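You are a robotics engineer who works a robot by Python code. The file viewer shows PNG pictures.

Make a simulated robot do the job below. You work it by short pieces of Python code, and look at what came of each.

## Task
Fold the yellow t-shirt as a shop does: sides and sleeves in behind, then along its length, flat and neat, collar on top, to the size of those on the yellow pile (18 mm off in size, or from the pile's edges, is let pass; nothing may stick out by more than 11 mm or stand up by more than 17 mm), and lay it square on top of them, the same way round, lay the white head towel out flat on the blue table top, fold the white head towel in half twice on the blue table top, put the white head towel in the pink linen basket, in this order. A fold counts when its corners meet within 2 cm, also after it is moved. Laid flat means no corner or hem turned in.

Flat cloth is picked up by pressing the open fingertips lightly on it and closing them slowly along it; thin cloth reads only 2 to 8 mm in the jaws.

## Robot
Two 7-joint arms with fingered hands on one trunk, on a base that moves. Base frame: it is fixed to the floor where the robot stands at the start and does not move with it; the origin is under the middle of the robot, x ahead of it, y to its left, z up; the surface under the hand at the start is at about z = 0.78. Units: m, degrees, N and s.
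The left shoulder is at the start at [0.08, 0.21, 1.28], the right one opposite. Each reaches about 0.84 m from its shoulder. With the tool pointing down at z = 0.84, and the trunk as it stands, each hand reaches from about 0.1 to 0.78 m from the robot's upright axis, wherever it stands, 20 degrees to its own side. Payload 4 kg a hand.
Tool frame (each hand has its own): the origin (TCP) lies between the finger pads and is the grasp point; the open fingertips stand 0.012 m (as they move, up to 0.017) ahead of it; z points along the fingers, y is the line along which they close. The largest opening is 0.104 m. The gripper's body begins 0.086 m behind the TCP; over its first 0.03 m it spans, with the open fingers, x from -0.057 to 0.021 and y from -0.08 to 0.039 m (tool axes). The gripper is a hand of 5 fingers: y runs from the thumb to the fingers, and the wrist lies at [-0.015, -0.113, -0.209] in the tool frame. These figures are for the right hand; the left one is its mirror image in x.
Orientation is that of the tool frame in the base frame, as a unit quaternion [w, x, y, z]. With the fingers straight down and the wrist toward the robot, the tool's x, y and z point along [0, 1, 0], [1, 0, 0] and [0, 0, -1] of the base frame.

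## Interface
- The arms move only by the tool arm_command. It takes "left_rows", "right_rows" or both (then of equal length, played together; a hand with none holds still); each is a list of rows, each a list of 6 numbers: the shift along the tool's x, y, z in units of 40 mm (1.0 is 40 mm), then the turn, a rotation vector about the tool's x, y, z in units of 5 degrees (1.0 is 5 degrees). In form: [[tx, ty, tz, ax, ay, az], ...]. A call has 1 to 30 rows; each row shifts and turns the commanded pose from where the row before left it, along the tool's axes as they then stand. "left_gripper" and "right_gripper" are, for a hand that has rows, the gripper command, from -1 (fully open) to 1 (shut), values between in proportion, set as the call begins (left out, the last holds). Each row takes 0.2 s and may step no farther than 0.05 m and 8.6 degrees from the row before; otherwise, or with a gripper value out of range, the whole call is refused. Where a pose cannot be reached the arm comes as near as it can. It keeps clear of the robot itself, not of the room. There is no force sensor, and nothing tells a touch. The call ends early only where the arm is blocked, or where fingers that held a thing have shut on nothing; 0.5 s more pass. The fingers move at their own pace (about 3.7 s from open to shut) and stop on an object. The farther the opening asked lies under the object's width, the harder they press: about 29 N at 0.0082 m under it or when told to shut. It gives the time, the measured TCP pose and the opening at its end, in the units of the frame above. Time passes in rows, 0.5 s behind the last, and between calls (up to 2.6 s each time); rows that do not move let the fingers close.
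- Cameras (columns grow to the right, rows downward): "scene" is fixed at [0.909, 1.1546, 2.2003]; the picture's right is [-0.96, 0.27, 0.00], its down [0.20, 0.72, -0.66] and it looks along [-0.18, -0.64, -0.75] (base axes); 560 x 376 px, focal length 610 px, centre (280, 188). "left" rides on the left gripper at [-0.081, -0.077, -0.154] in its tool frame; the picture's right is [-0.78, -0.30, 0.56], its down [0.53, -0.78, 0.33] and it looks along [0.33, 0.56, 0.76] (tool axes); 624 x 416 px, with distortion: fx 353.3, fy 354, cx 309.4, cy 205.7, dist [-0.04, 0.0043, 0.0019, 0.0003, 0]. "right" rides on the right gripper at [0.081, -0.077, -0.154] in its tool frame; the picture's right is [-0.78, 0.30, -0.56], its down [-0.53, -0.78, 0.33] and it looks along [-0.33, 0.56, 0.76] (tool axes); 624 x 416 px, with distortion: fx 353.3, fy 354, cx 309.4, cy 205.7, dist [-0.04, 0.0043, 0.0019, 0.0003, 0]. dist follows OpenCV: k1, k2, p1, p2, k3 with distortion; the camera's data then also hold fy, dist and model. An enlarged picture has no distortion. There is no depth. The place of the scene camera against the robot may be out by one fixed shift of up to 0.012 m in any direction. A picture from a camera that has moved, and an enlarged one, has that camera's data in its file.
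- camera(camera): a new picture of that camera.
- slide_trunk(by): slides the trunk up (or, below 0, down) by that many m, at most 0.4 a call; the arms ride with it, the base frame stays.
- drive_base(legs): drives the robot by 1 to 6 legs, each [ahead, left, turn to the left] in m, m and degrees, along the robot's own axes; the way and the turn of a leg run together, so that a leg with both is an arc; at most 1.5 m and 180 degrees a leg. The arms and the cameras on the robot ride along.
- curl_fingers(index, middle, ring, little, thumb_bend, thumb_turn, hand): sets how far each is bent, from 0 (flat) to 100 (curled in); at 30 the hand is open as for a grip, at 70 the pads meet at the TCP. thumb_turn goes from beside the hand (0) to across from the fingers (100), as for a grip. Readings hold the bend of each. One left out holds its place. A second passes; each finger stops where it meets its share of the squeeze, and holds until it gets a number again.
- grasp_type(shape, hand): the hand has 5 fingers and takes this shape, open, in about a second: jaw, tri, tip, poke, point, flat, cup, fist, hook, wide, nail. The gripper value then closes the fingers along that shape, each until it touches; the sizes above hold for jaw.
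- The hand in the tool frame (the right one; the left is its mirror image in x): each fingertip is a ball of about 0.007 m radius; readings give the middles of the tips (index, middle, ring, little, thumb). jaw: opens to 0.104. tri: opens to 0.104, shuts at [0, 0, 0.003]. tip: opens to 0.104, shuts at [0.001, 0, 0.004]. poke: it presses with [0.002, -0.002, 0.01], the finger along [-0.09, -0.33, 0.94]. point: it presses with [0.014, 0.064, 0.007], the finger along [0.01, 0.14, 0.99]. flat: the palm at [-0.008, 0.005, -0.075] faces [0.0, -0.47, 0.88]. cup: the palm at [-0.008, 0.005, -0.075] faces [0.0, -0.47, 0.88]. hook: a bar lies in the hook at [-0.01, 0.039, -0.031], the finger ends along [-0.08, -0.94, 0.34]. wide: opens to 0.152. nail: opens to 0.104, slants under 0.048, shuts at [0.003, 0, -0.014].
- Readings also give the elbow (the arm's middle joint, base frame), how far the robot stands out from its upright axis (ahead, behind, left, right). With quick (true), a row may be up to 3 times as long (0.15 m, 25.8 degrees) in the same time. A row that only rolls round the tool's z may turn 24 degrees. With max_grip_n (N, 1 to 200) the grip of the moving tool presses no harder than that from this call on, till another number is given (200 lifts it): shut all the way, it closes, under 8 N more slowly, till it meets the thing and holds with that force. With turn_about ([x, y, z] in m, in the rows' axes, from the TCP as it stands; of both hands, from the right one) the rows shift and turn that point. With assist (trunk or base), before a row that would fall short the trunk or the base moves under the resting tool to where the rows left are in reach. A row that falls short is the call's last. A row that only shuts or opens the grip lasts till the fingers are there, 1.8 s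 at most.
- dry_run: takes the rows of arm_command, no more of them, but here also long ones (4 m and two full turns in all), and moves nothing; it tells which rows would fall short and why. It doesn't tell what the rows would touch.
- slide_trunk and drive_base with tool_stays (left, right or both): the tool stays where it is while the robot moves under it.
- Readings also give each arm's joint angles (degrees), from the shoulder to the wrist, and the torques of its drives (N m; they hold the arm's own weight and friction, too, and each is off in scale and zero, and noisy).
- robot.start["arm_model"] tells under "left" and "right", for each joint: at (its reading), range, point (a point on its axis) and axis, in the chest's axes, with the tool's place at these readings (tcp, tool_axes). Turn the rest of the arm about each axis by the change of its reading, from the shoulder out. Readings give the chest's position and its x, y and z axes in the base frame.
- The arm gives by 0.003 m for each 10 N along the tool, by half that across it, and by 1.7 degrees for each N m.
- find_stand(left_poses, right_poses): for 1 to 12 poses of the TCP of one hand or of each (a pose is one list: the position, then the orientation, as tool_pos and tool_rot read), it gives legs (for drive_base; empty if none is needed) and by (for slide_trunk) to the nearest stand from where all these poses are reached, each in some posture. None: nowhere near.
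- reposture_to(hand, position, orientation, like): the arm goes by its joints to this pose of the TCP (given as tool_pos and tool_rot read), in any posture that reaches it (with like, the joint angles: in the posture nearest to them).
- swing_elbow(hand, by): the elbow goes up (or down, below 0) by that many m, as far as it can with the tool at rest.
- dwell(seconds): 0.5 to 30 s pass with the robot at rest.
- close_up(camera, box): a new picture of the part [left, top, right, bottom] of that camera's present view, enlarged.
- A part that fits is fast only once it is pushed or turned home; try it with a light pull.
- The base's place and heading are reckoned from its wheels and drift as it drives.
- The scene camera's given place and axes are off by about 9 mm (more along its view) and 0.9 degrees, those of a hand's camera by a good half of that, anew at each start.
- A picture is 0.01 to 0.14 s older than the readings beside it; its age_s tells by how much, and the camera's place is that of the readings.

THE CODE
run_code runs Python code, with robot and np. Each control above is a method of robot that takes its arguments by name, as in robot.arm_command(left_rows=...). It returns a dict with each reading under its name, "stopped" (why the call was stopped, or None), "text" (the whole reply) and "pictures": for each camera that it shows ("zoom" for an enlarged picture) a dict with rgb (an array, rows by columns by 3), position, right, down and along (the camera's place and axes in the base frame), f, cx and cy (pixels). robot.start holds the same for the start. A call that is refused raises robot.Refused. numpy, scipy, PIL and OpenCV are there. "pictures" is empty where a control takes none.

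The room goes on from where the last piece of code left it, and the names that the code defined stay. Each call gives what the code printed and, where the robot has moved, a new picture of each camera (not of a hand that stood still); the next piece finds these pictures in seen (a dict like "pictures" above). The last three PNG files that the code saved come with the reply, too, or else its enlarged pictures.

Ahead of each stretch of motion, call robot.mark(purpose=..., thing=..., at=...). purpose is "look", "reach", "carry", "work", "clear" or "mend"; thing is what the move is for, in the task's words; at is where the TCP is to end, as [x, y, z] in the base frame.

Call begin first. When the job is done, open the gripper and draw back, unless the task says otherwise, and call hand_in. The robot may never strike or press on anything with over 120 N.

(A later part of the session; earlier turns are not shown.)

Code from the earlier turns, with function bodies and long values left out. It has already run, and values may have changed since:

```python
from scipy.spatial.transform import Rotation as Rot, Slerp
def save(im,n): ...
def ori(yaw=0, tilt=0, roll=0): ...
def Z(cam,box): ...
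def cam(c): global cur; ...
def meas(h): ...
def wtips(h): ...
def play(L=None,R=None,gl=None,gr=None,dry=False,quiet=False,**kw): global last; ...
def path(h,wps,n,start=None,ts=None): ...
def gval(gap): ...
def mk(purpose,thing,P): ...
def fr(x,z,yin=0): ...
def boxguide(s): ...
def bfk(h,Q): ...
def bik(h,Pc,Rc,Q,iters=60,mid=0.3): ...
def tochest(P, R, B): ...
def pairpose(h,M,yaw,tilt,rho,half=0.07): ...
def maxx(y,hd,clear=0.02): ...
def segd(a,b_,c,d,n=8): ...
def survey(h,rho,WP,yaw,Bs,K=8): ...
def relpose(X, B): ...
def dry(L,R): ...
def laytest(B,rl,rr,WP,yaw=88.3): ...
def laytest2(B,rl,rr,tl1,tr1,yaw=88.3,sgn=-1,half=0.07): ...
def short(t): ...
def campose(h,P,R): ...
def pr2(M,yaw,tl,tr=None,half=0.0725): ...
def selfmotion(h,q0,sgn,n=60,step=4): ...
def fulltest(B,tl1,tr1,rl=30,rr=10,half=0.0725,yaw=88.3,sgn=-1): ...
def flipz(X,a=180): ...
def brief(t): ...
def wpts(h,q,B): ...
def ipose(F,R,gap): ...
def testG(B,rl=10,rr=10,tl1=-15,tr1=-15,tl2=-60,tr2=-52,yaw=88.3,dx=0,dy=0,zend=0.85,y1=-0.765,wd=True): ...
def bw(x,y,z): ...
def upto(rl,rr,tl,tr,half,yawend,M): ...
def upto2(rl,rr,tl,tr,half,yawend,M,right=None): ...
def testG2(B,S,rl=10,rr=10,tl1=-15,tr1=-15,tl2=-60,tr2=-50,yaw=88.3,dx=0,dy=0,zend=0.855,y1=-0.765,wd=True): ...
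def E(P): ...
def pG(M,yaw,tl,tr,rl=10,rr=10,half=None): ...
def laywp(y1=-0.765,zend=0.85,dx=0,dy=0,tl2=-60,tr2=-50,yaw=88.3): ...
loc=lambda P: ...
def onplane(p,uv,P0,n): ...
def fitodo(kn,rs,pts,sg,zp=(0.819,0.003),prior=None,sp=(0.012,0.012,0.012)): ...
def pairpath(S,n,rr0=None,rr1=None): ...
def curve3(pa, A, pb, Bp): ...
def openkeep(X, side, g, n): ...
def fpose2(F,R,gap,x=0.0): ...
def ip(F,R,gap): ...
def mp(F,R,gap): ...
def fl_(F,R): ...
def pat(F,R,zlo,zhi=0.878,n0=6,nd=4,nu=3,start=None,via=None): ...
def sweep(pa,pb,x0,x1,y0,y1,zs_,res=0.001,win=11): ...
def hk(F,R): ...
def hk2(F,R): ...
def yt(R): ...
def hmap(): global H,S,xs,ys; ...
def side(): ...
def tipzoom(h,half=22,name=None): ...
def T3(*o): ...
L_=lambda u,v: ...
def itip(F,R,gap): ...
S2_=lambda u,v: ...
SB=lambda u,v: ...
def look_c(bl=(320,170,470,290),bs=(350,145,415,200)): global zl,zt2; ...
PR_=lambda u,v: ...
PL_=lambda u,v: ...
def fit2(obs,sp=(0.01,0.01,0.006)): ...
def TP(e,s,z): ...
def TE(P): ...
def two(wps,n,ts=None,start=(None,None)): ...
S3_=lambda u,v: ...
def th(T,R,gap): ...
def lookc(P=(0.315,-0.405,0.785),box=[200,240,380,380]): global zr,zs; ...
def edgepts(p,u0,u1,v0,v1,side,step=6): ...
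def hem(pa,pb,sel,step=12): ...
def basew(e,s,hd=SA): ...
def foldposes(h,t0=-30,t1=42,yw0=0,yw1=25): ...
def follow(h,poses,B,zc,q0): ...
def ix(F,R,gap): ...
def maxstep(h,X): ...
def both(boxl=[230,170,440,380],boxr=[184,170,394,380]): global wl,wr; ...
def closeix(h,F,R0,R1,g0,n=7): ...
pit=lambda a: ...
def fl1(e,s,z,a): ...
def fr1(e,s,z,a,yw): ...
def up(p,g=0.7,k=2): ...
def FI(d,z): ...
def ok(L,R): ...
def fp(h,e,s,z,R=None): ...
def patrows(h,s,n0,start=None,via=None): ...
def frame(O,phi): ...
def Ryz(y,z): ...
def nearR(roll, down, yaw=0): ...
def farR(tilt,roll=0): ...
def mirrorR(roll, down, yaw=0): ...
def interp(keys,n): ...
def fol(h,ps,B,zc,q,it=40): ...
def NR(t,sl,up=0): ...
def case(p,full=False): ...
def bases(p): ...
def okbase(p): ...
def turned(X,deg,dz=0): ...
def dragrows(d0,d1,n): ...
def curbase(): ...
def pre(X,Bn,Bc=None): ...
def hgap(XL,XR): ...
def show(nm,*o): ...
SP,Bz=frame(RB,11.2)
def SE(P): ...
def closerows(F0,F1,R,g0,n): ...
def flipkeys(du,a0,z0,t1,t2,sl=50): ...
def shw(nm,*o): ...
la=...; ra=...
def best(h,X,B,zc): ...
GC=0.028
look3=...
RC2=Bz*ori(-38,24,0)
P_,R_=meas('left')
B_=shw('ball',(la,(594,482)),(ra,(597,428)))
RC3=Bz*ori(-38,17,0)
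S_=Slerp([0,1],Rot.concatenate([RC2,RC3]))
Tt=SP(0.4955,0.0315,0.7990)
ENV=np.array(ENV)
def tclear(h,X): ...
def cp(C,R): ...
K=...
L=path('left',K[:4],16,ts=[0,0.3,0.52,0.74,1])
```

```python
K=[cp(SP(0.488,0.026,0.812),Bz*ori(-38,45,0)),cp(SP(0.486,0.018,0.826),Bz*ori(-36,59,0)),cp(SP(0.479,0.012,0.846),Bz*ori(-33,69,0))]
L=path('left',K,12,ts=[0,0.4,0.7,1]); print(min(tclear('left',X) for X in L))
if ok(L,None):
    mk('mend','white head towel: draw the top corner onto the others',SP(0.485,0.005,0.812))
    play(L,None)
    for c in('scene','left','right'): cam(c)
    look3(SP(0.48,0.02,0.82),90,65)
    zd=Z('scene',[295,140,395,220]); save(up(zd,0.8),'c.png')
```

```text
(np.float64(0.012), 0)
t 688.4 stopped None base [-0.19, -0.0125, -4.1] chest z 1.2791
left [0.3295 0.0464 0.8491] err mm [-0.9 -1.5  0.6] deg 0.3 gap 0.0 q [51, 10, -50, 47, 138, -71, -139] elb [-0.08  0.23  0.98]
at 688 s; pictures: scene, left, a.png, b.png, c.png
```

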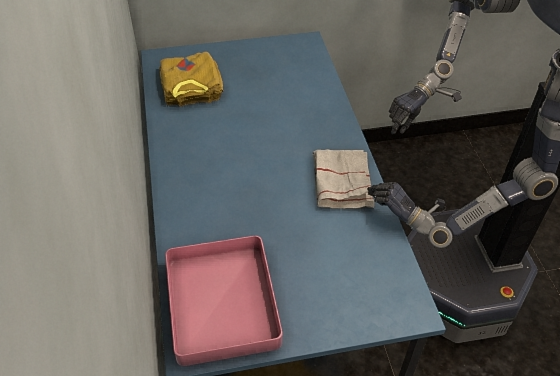

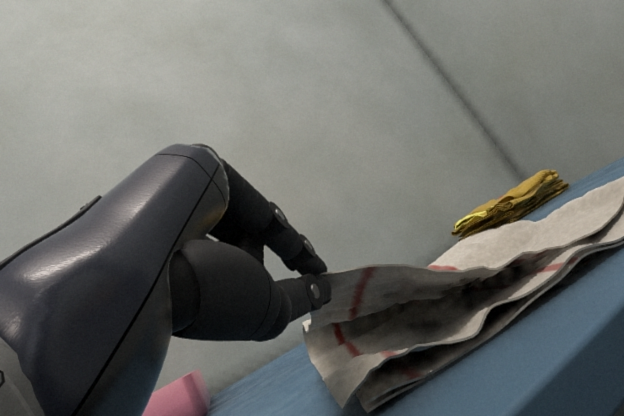

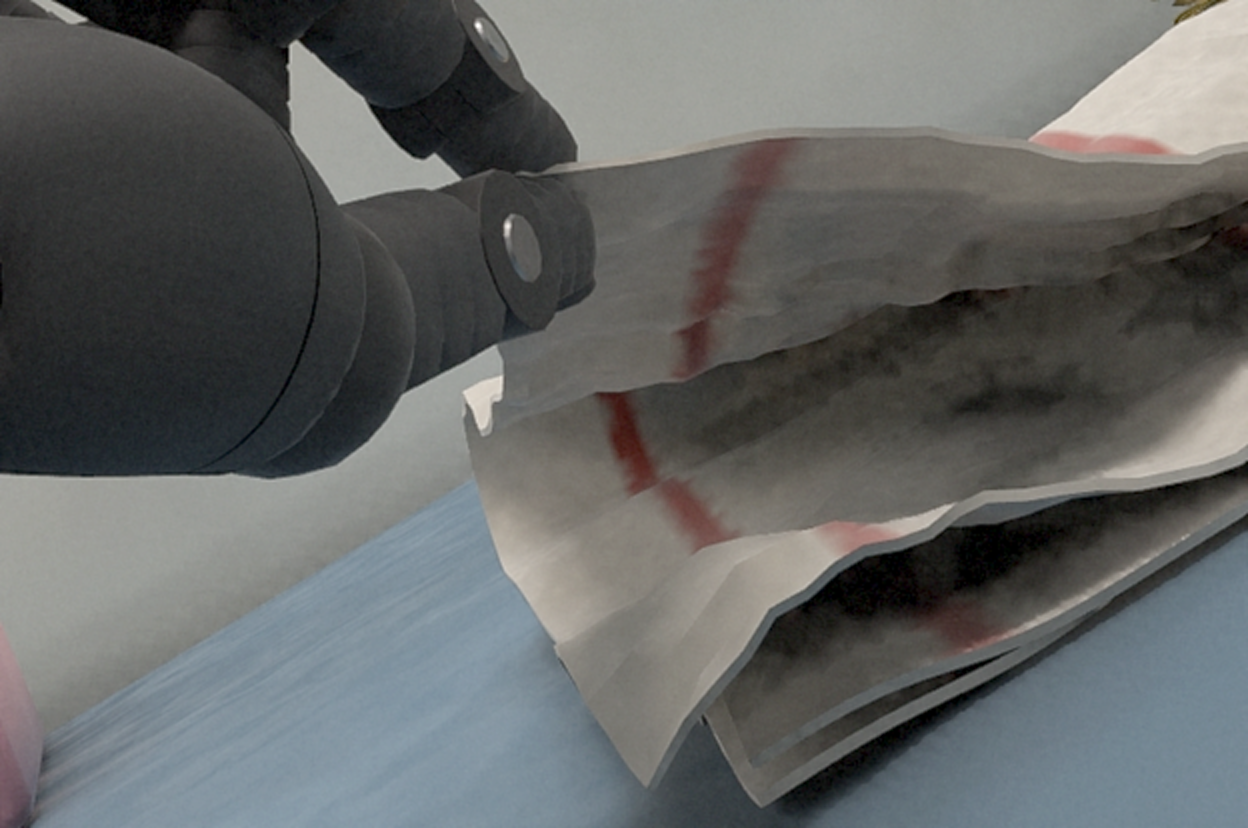

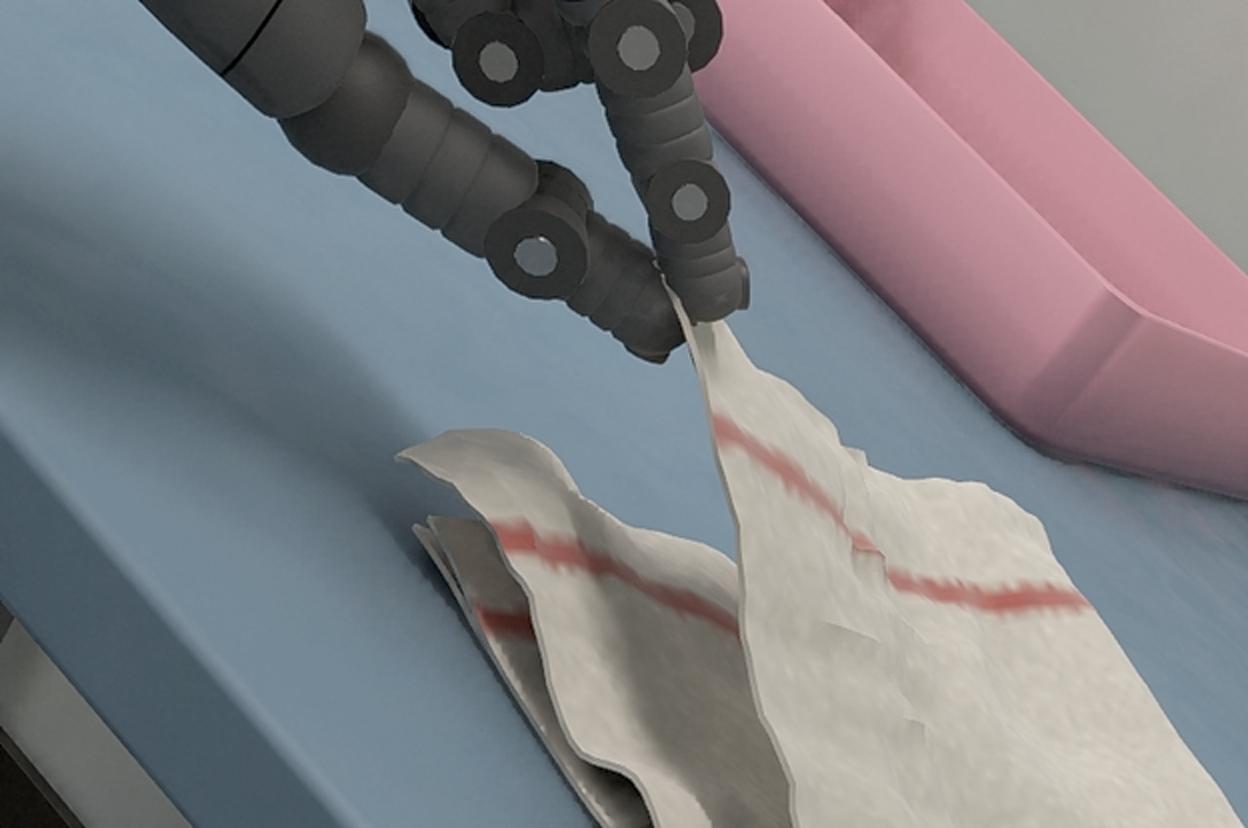

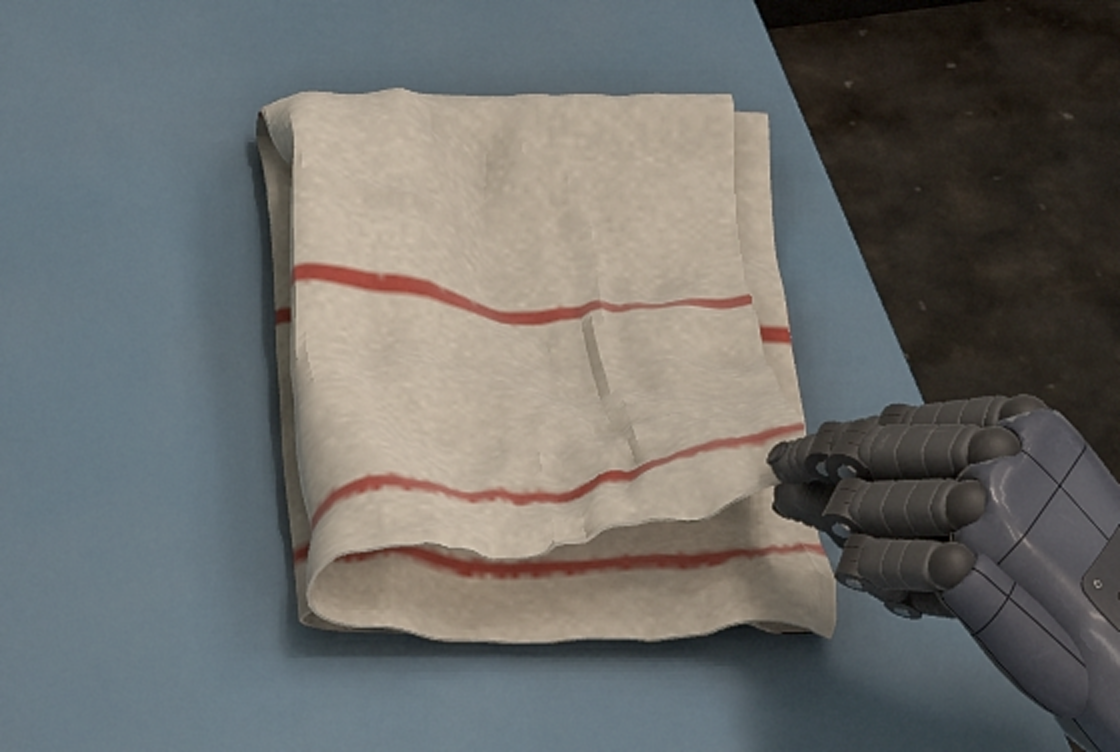

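```python
shw('RI',(la,(648,787)),(ra,(397,457))); shw('LB',(la,(761,806)),(ra,(415,528))); shw('LT',(la,(752,767)),(ra,(431,519))); shw('outer stripe',(la,(775,135)),(ra,(714,428))); shw('outer stripe2',(la,(1150,152)),(zd,(751,300)))
K=[cp(SP(0.456,0.032,0.868),Bz*ori(-31,75,0))]
L=path('left',K,6); print(min(tclear('left',X) for X in L))
if ok(L,None):
    play(L,None)
    for c in('scene','left','right'): cam(c)
    look3(SP(0.47,0.025,0.83),90,70)
    zd=Z('scene',[295,140,395,220]); save(up(zd,0.8),'c.png')
```

```text
RI [ 0.4985 -0.0057  0.7908] [0.2 0.2]
LB [ 0.4892 -0.0022  0.7828] [0.2 0.2]
LT [ 0.4882 -0.0012  0.786 ] [0.1 0.1]
outer stripe [0.4504 0.0046 0.8389] [0.4 0.4]
outer stripe2 [0.3944 0.0167 0.8235] [13.2 13.2]
(np.float64(0.012), 6)
t 690.1 stopped None base [-0.19, -0.0125, -4.1] chest z 1.2791
left [0.3424 0.0194 0.8702] err mm [-1.2 -1.4  0.1] deg 0.3 gap 0.0 q [40, 12, -48, 44, 151, -71, -147] elb [-0.06  0.23  0.98]
at 690 s; pictures: scene, left, a.png, b.png, c.png
```

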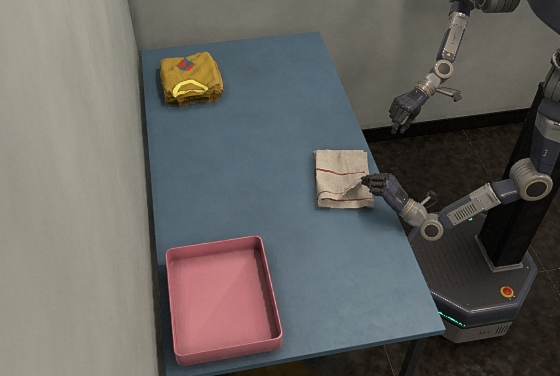

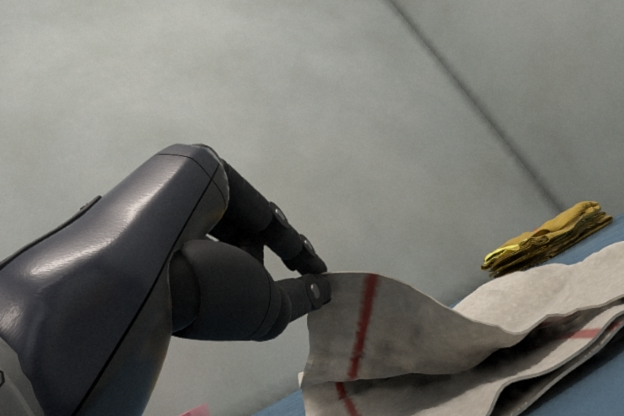

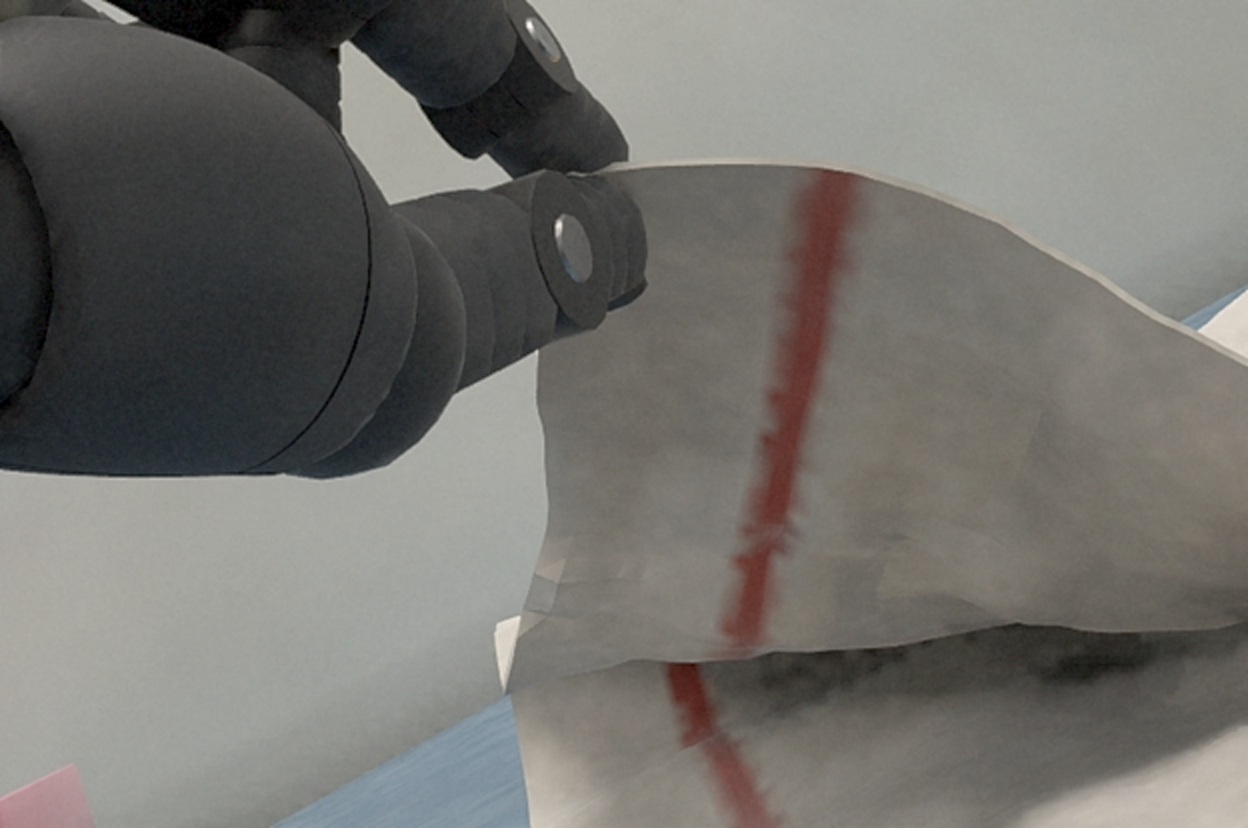

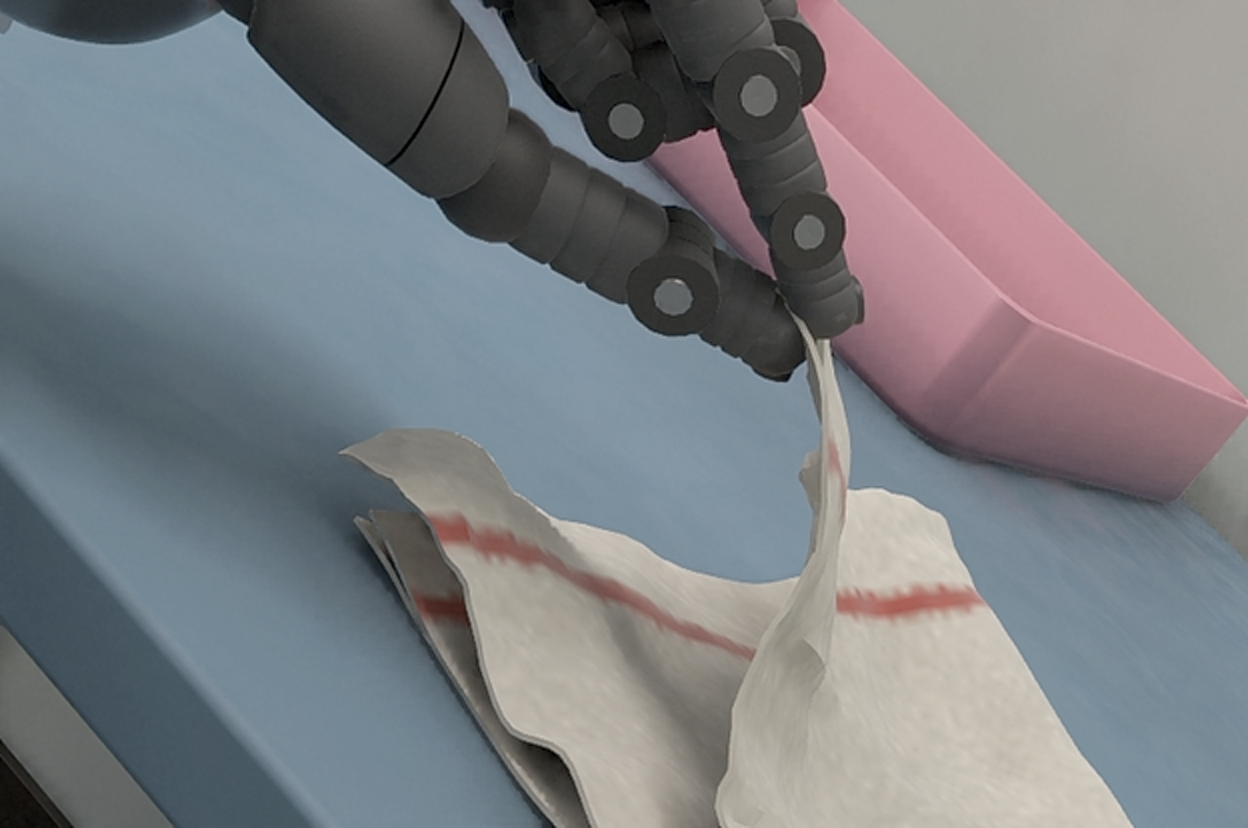

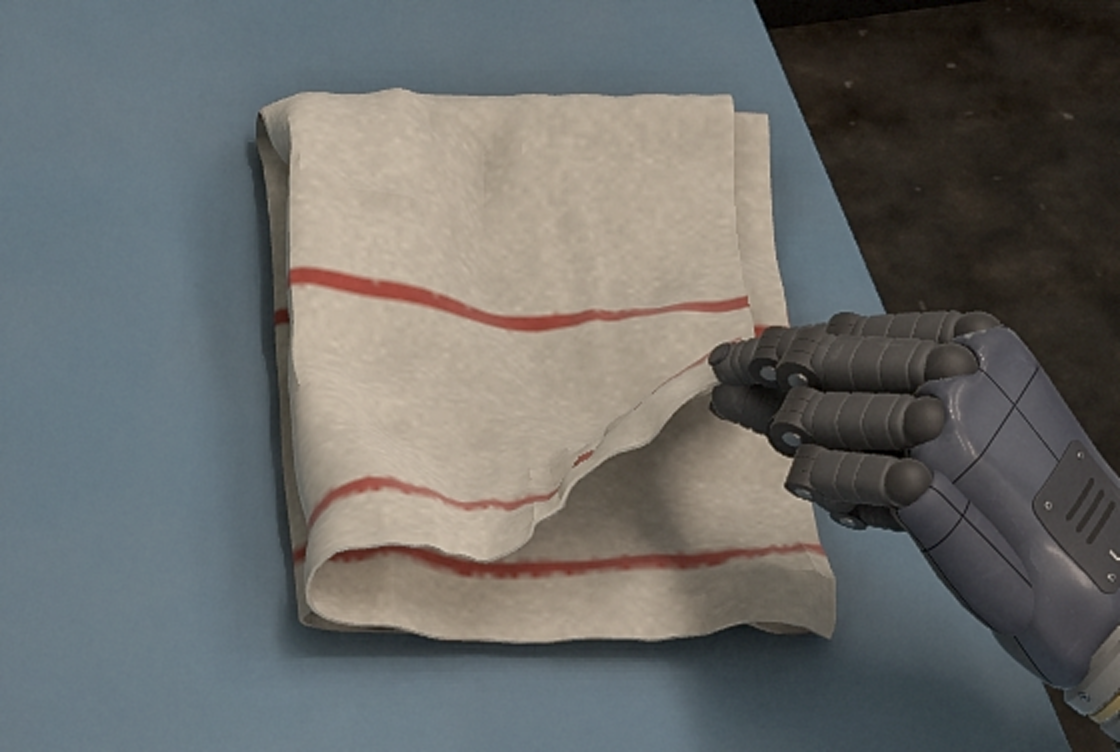

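```python
K=[cp(SP(0.474,0.014,0.845),Bz*ori(-31,70,0)),cp(SP(0.484,0.005,0.823),Bz*ori(-31,65,0)),cp(SP(0.487,0.003,0.811),Bz*ori(-31,61,0))]
L=path('left',K,10); print([tclear('left',X) for X in K])
if ok(L,None):
    play(L,None)
    for c in('scene','left','right'): cam(c)
    look3(SP(0.488,0.008,0.80),60,42)
    zd=Z('scene',[295,140,395,220]); save(up(zd,0.8),'c.png')
```

```text
[(np.float64(0.013), 6), (np.float64(0.013), 6), (np.float64(0.011), 2)]
t 692.6 stopped None base [-0.19, -0.0125, -4.1] chest z 1.2791
left [0.3228 0.0564 0.8146] err mm [-1.  -1.3  0.6] deg 0.1 gap 0.0 q [54, 7, -48, 48, 128, -66, -136] elb [-0.09  0.22  0.98]
at 693 s; pictures: scene, left, a.png, b.png, c.png
```

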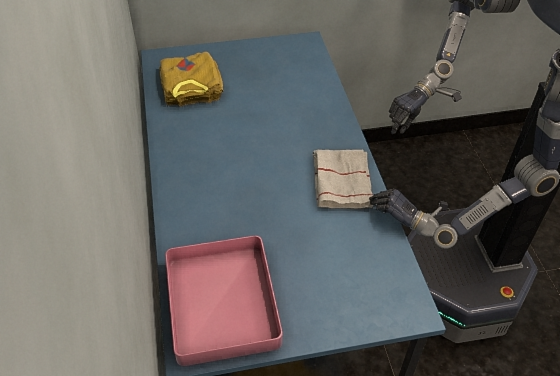

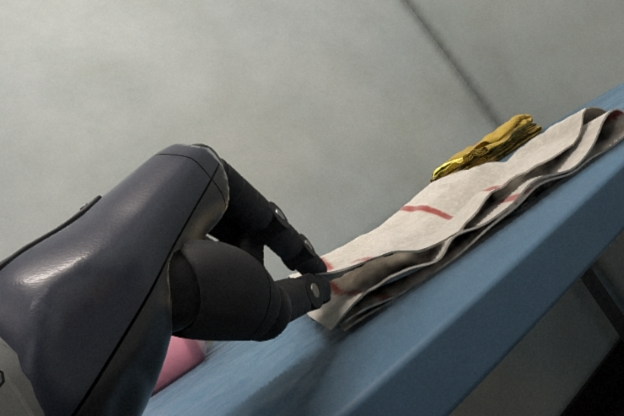

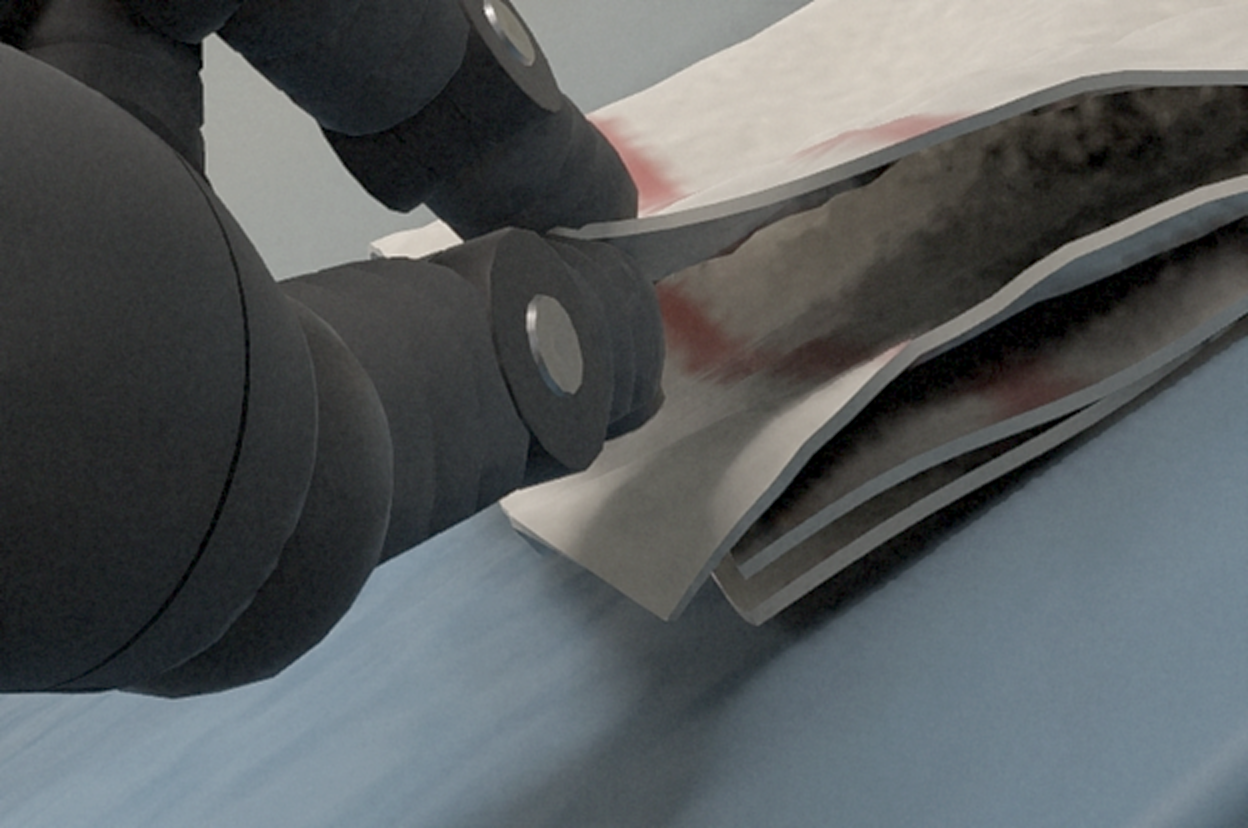

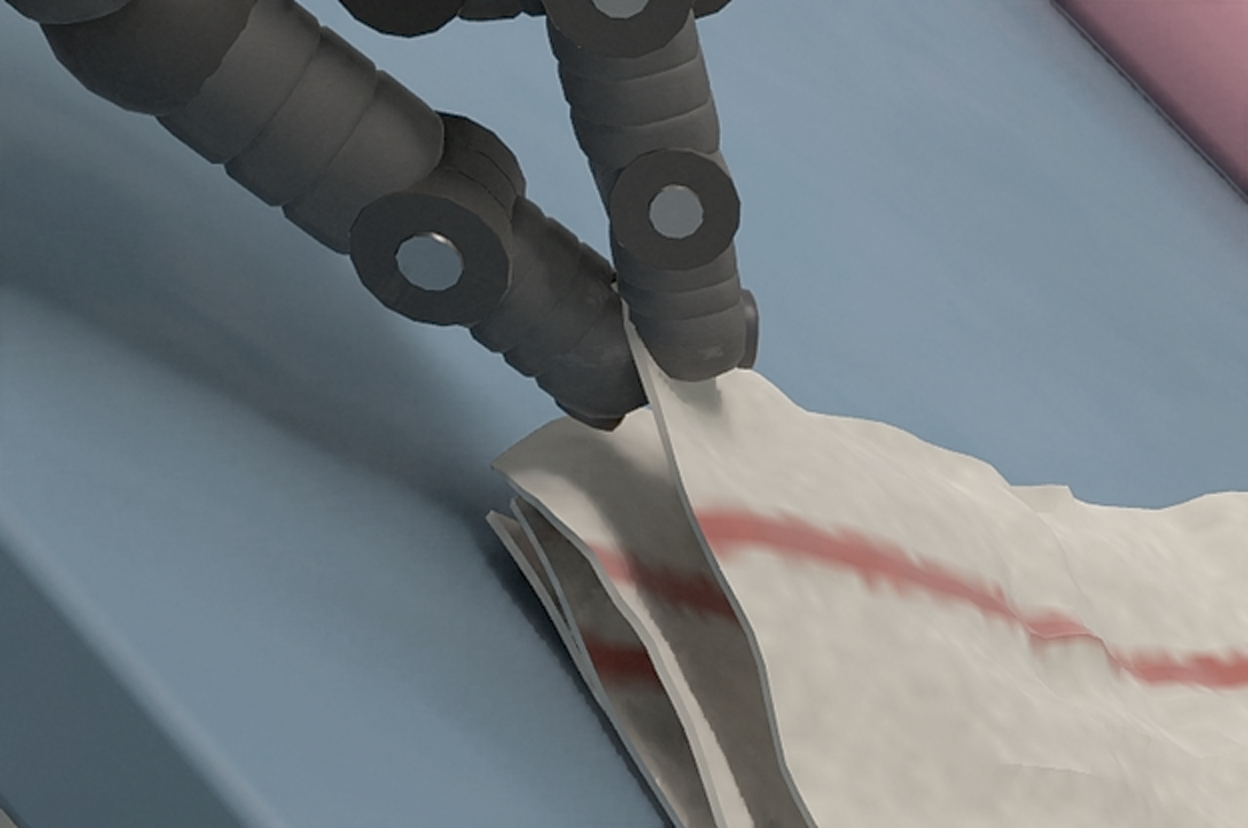

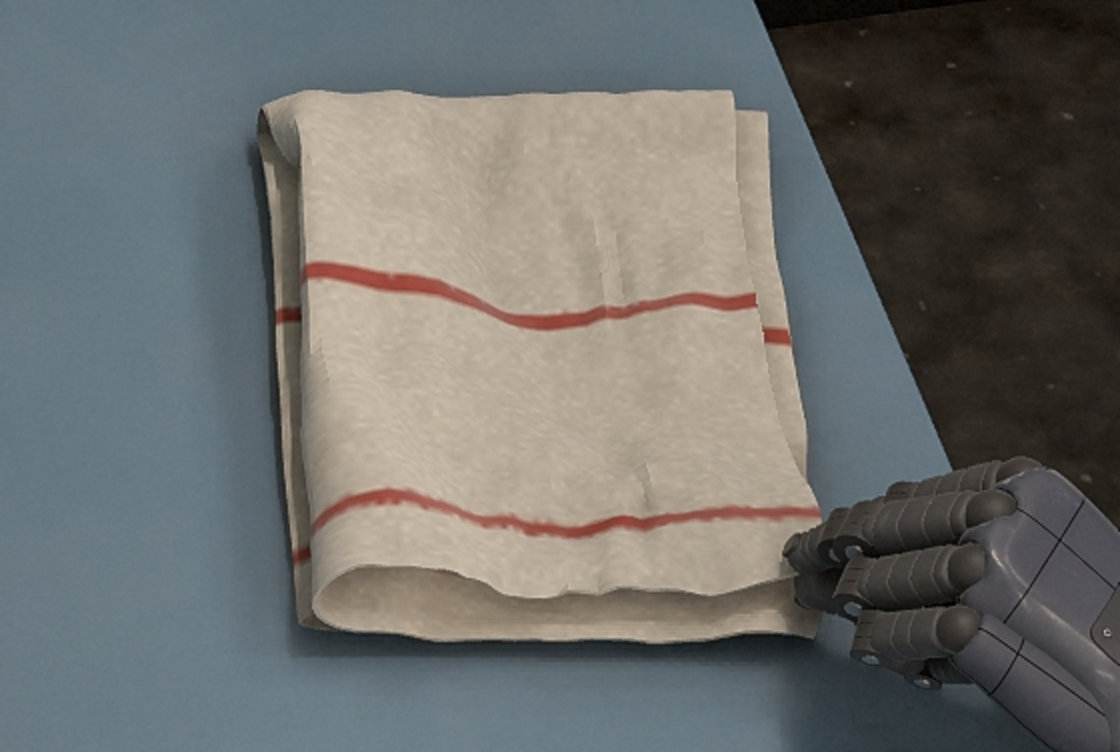

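```python
shw('RO',(la,(553,232)),(ra,(617,283))); shw('RI',(la,(668,620)),(ra,(492,465))); shw('LB',(la,(757,624)),(ra,(488,514))); shw('outer stripe',(la,(940,122)),(ra,(703,530)))
X=cp(SP(0.488,-0.002,0.807),Bz*ori(-31,60,0)); print(tclear('left',X))
L=path('left',[X],3)
if ok(L,None):
    play(L,None,quiet=True)
    L=openkeep(X,-1,0.018,4); mk('clear','white head towel: let go of the top corner',L[-1][0])
    play(L,None,gl=gval(0.018))
    for c in('scene','left','right'): cam(c)
    look3(SP(0.488,0.008,0.80),60,42)
    zd=Z('scene',[295,140,395,220]); save(up(zd,0.8),'c.png')
```

```text
RO [ 0.4872 -0.0064  0.8164] [0.7 0.7]
RI [ 0.4943 -0.0018  0.7866] [0.1 0.1]
LB [ 0.489  -0.0033  0.7831] [0. 0.]
outer stripe [ 0.4569 -0.0062  0.8067] [0. 0.]
(np.float64(0.008), 1)
t 694.7 stopped None base [-0.19, -0.0125, -4.1] chest z 1.2791
left [0.3216 0.0553 0.8184] err mm [-0.8 -1.4  0.6] deg 0.1 gap 0.0193 q [56, 5, -47, 52, 124, -65, -133] elb [-0.1   0.21  0.98]
at 695 s; pictures: scene, left, a.png, b.png, c.png
```

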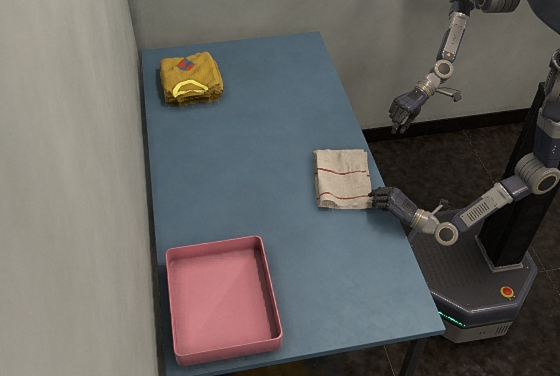

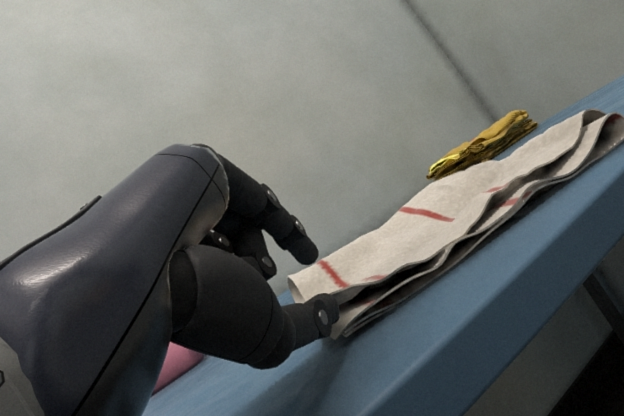

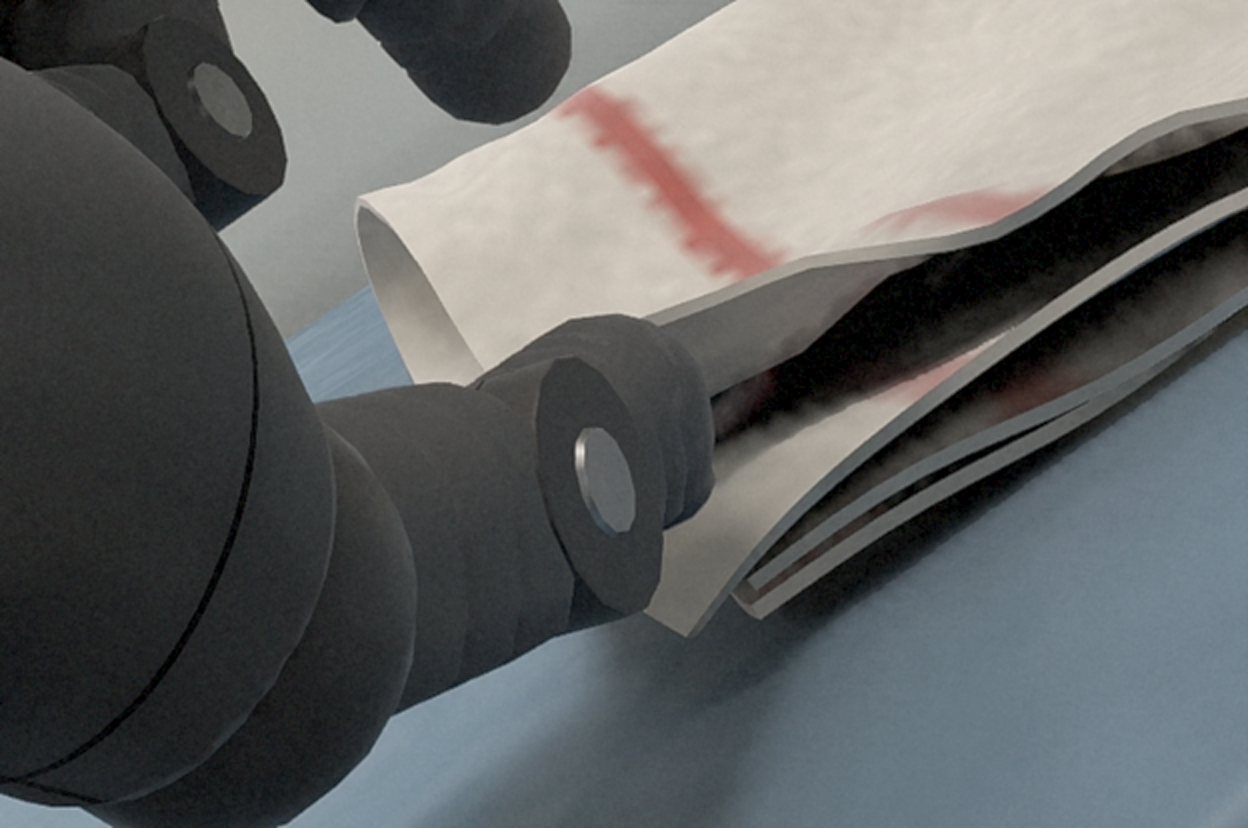

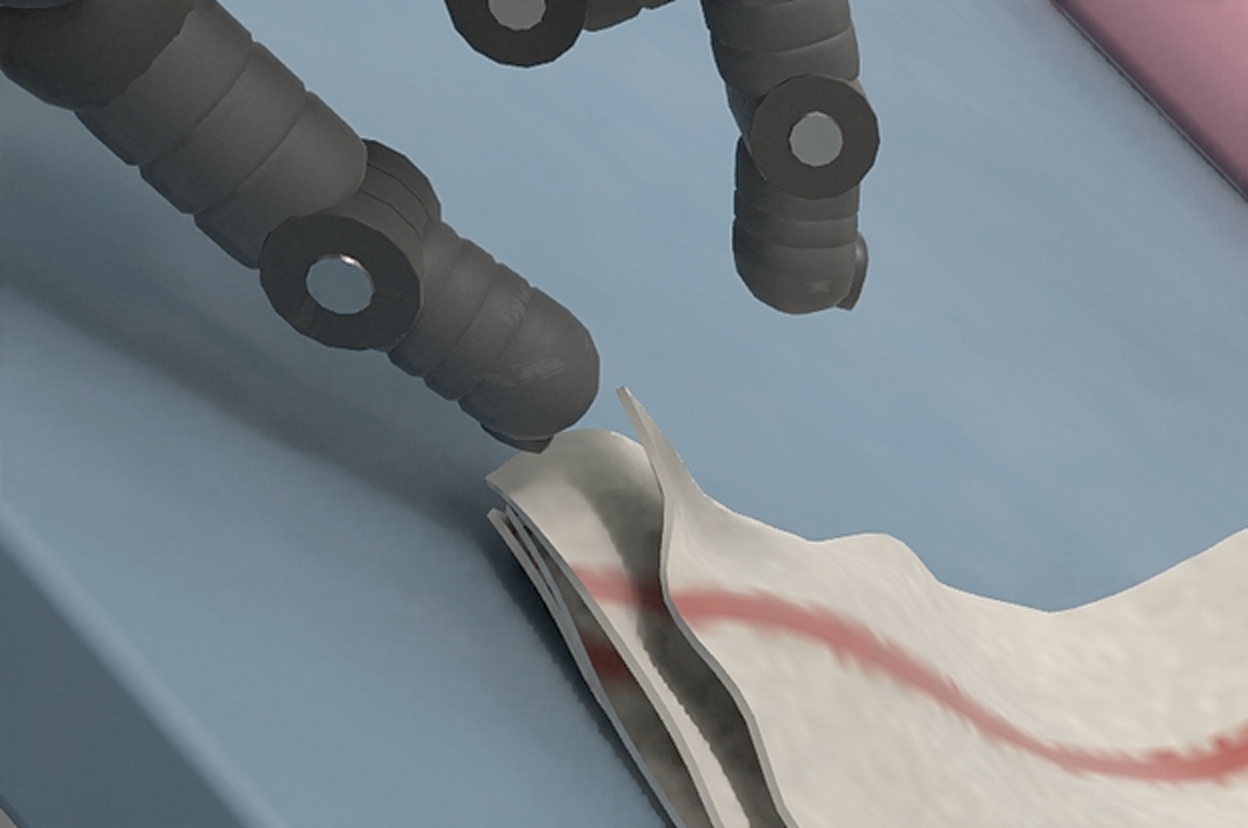

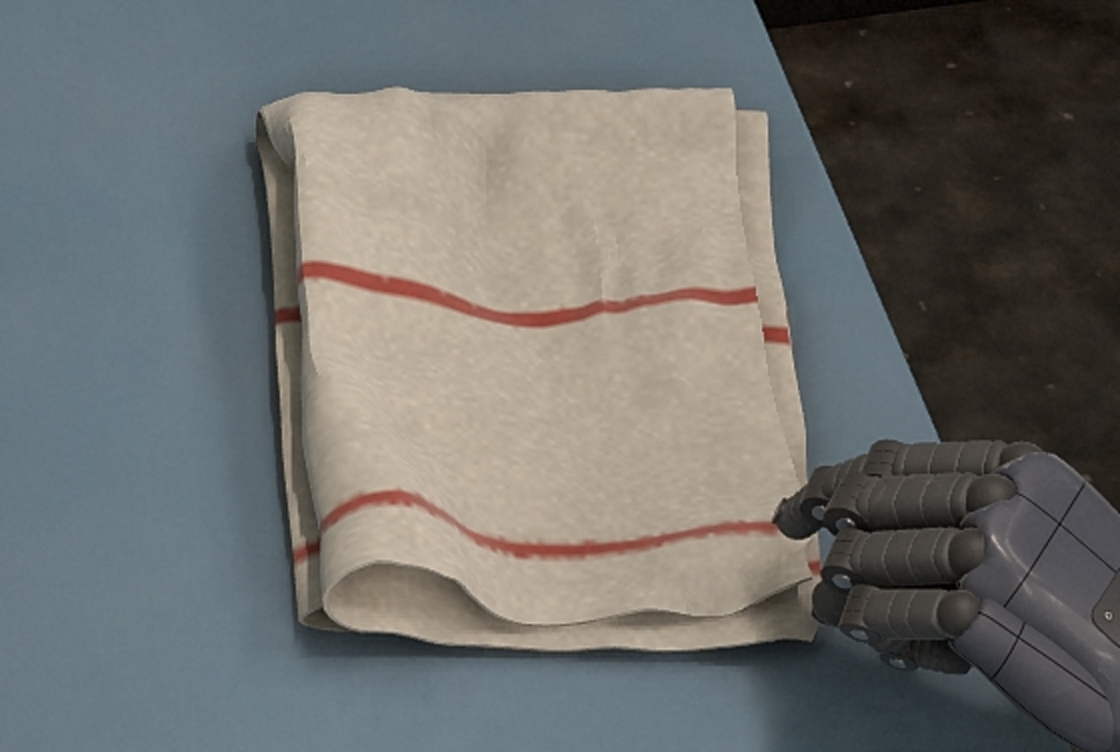

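```python
sa=Z('scene',[356,190,380,210]); save(up(sa,0.65),'c.png')
shw('RO',(zd,(812,578)),(ra,(622,387))); shw('RI',(la,(688,635)),(ra,(487,479))); shw('LB',(la,(757,617)),(ra,(488,514))); shw('LT',(la,(752,584)),(ra,(506,508))); shw('outer stripe',(la,(1020,205)),(ra,(674,612)))
for P,e_ in curve3(ra,np.array([(640,440),(660,490),(664,550),(700,655),(745,720),(790,820)])/2,la,np.array([(600,338),(650,320),(810,262),(900,250),(990,235),(1050,195),(1140,135),(1248,100)])/2): print('near hem',SE(P).round(4),e_)
```

```text
RO [ 0.4848 -0.0003  0.8062] [0.1 0.1]
RI [ 0.4938 -0.0017  0.7851] [0.3 0.3]
LB [ 0.4888 -0.0034  0.7836] [0.4 0.4]
LT [ 0.4877 -0.0026  0.7856] [0.4 0.4]
outer stripe [ 0.4547 -0.0053  0.7976] [0.6 0.6]
near hem [ 0.4768 -0.0014  0.8046] 0.0001
near hem [ 0.4699 -0.0017  0.8028] 0.0
near hem [ 0.4628 -0.0034  0.7995] 0.0
near hem [ 0.4458 -0.0075  0.7978] 0.0
near hem [ 0.438  -0.0046  0.7957] 0.0
near hem [0.4307 0.0019 0.7912] 0.0022
at 695 s; pictures: c.png
```

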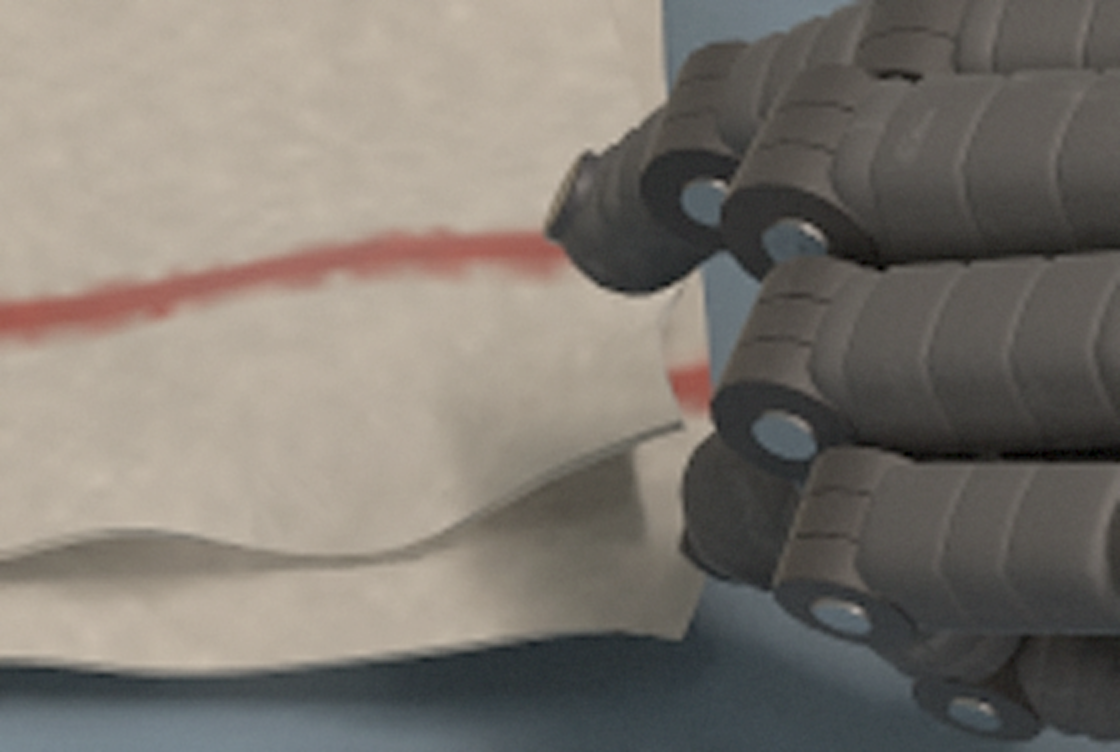

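```python
RP=Bz*ori(-28,36,0); G=0.019
L=path('left',[th(SP(0.497,-0.010,0.818),Bz*ori(-30,48,0),G),th(SP(0.484,0.002,0.819),RP,G)],7)
L+=path('left',[th(SP(0.488,-0.001,0.7925),RP,G)],5,start=L[-1]); L+=[L[-1]]*3
if ok(L,None):
    mk('work','white head towel: press the corners together',L[-1][0])
    play(L,None)
    for c in('scene','left','right'): cam(c)
    look3(SP(0.485,0.008,0.795),60,42); print(np.array([SE(p) for p in wtips('left')[[0,4]]]).round(4))
```

```text
t 697.8 stopped None base [-0.19, -0.0125, -4.1] chest z 1.2791
left [0.329  0.0457 0.8066] err mm [-1. -2.  1.] deg 0.3 gap 0.0193 q [57, -1, -48, 74, 82, -45, -98] elb [-0.12  0.18  0.98]
[[ 0.4725  0.0219  0.8127]
 [ 0.4857 -0.0013  0.7942]]
at 698 s; pictures: scene, left, a.png, b.png, c.png
```

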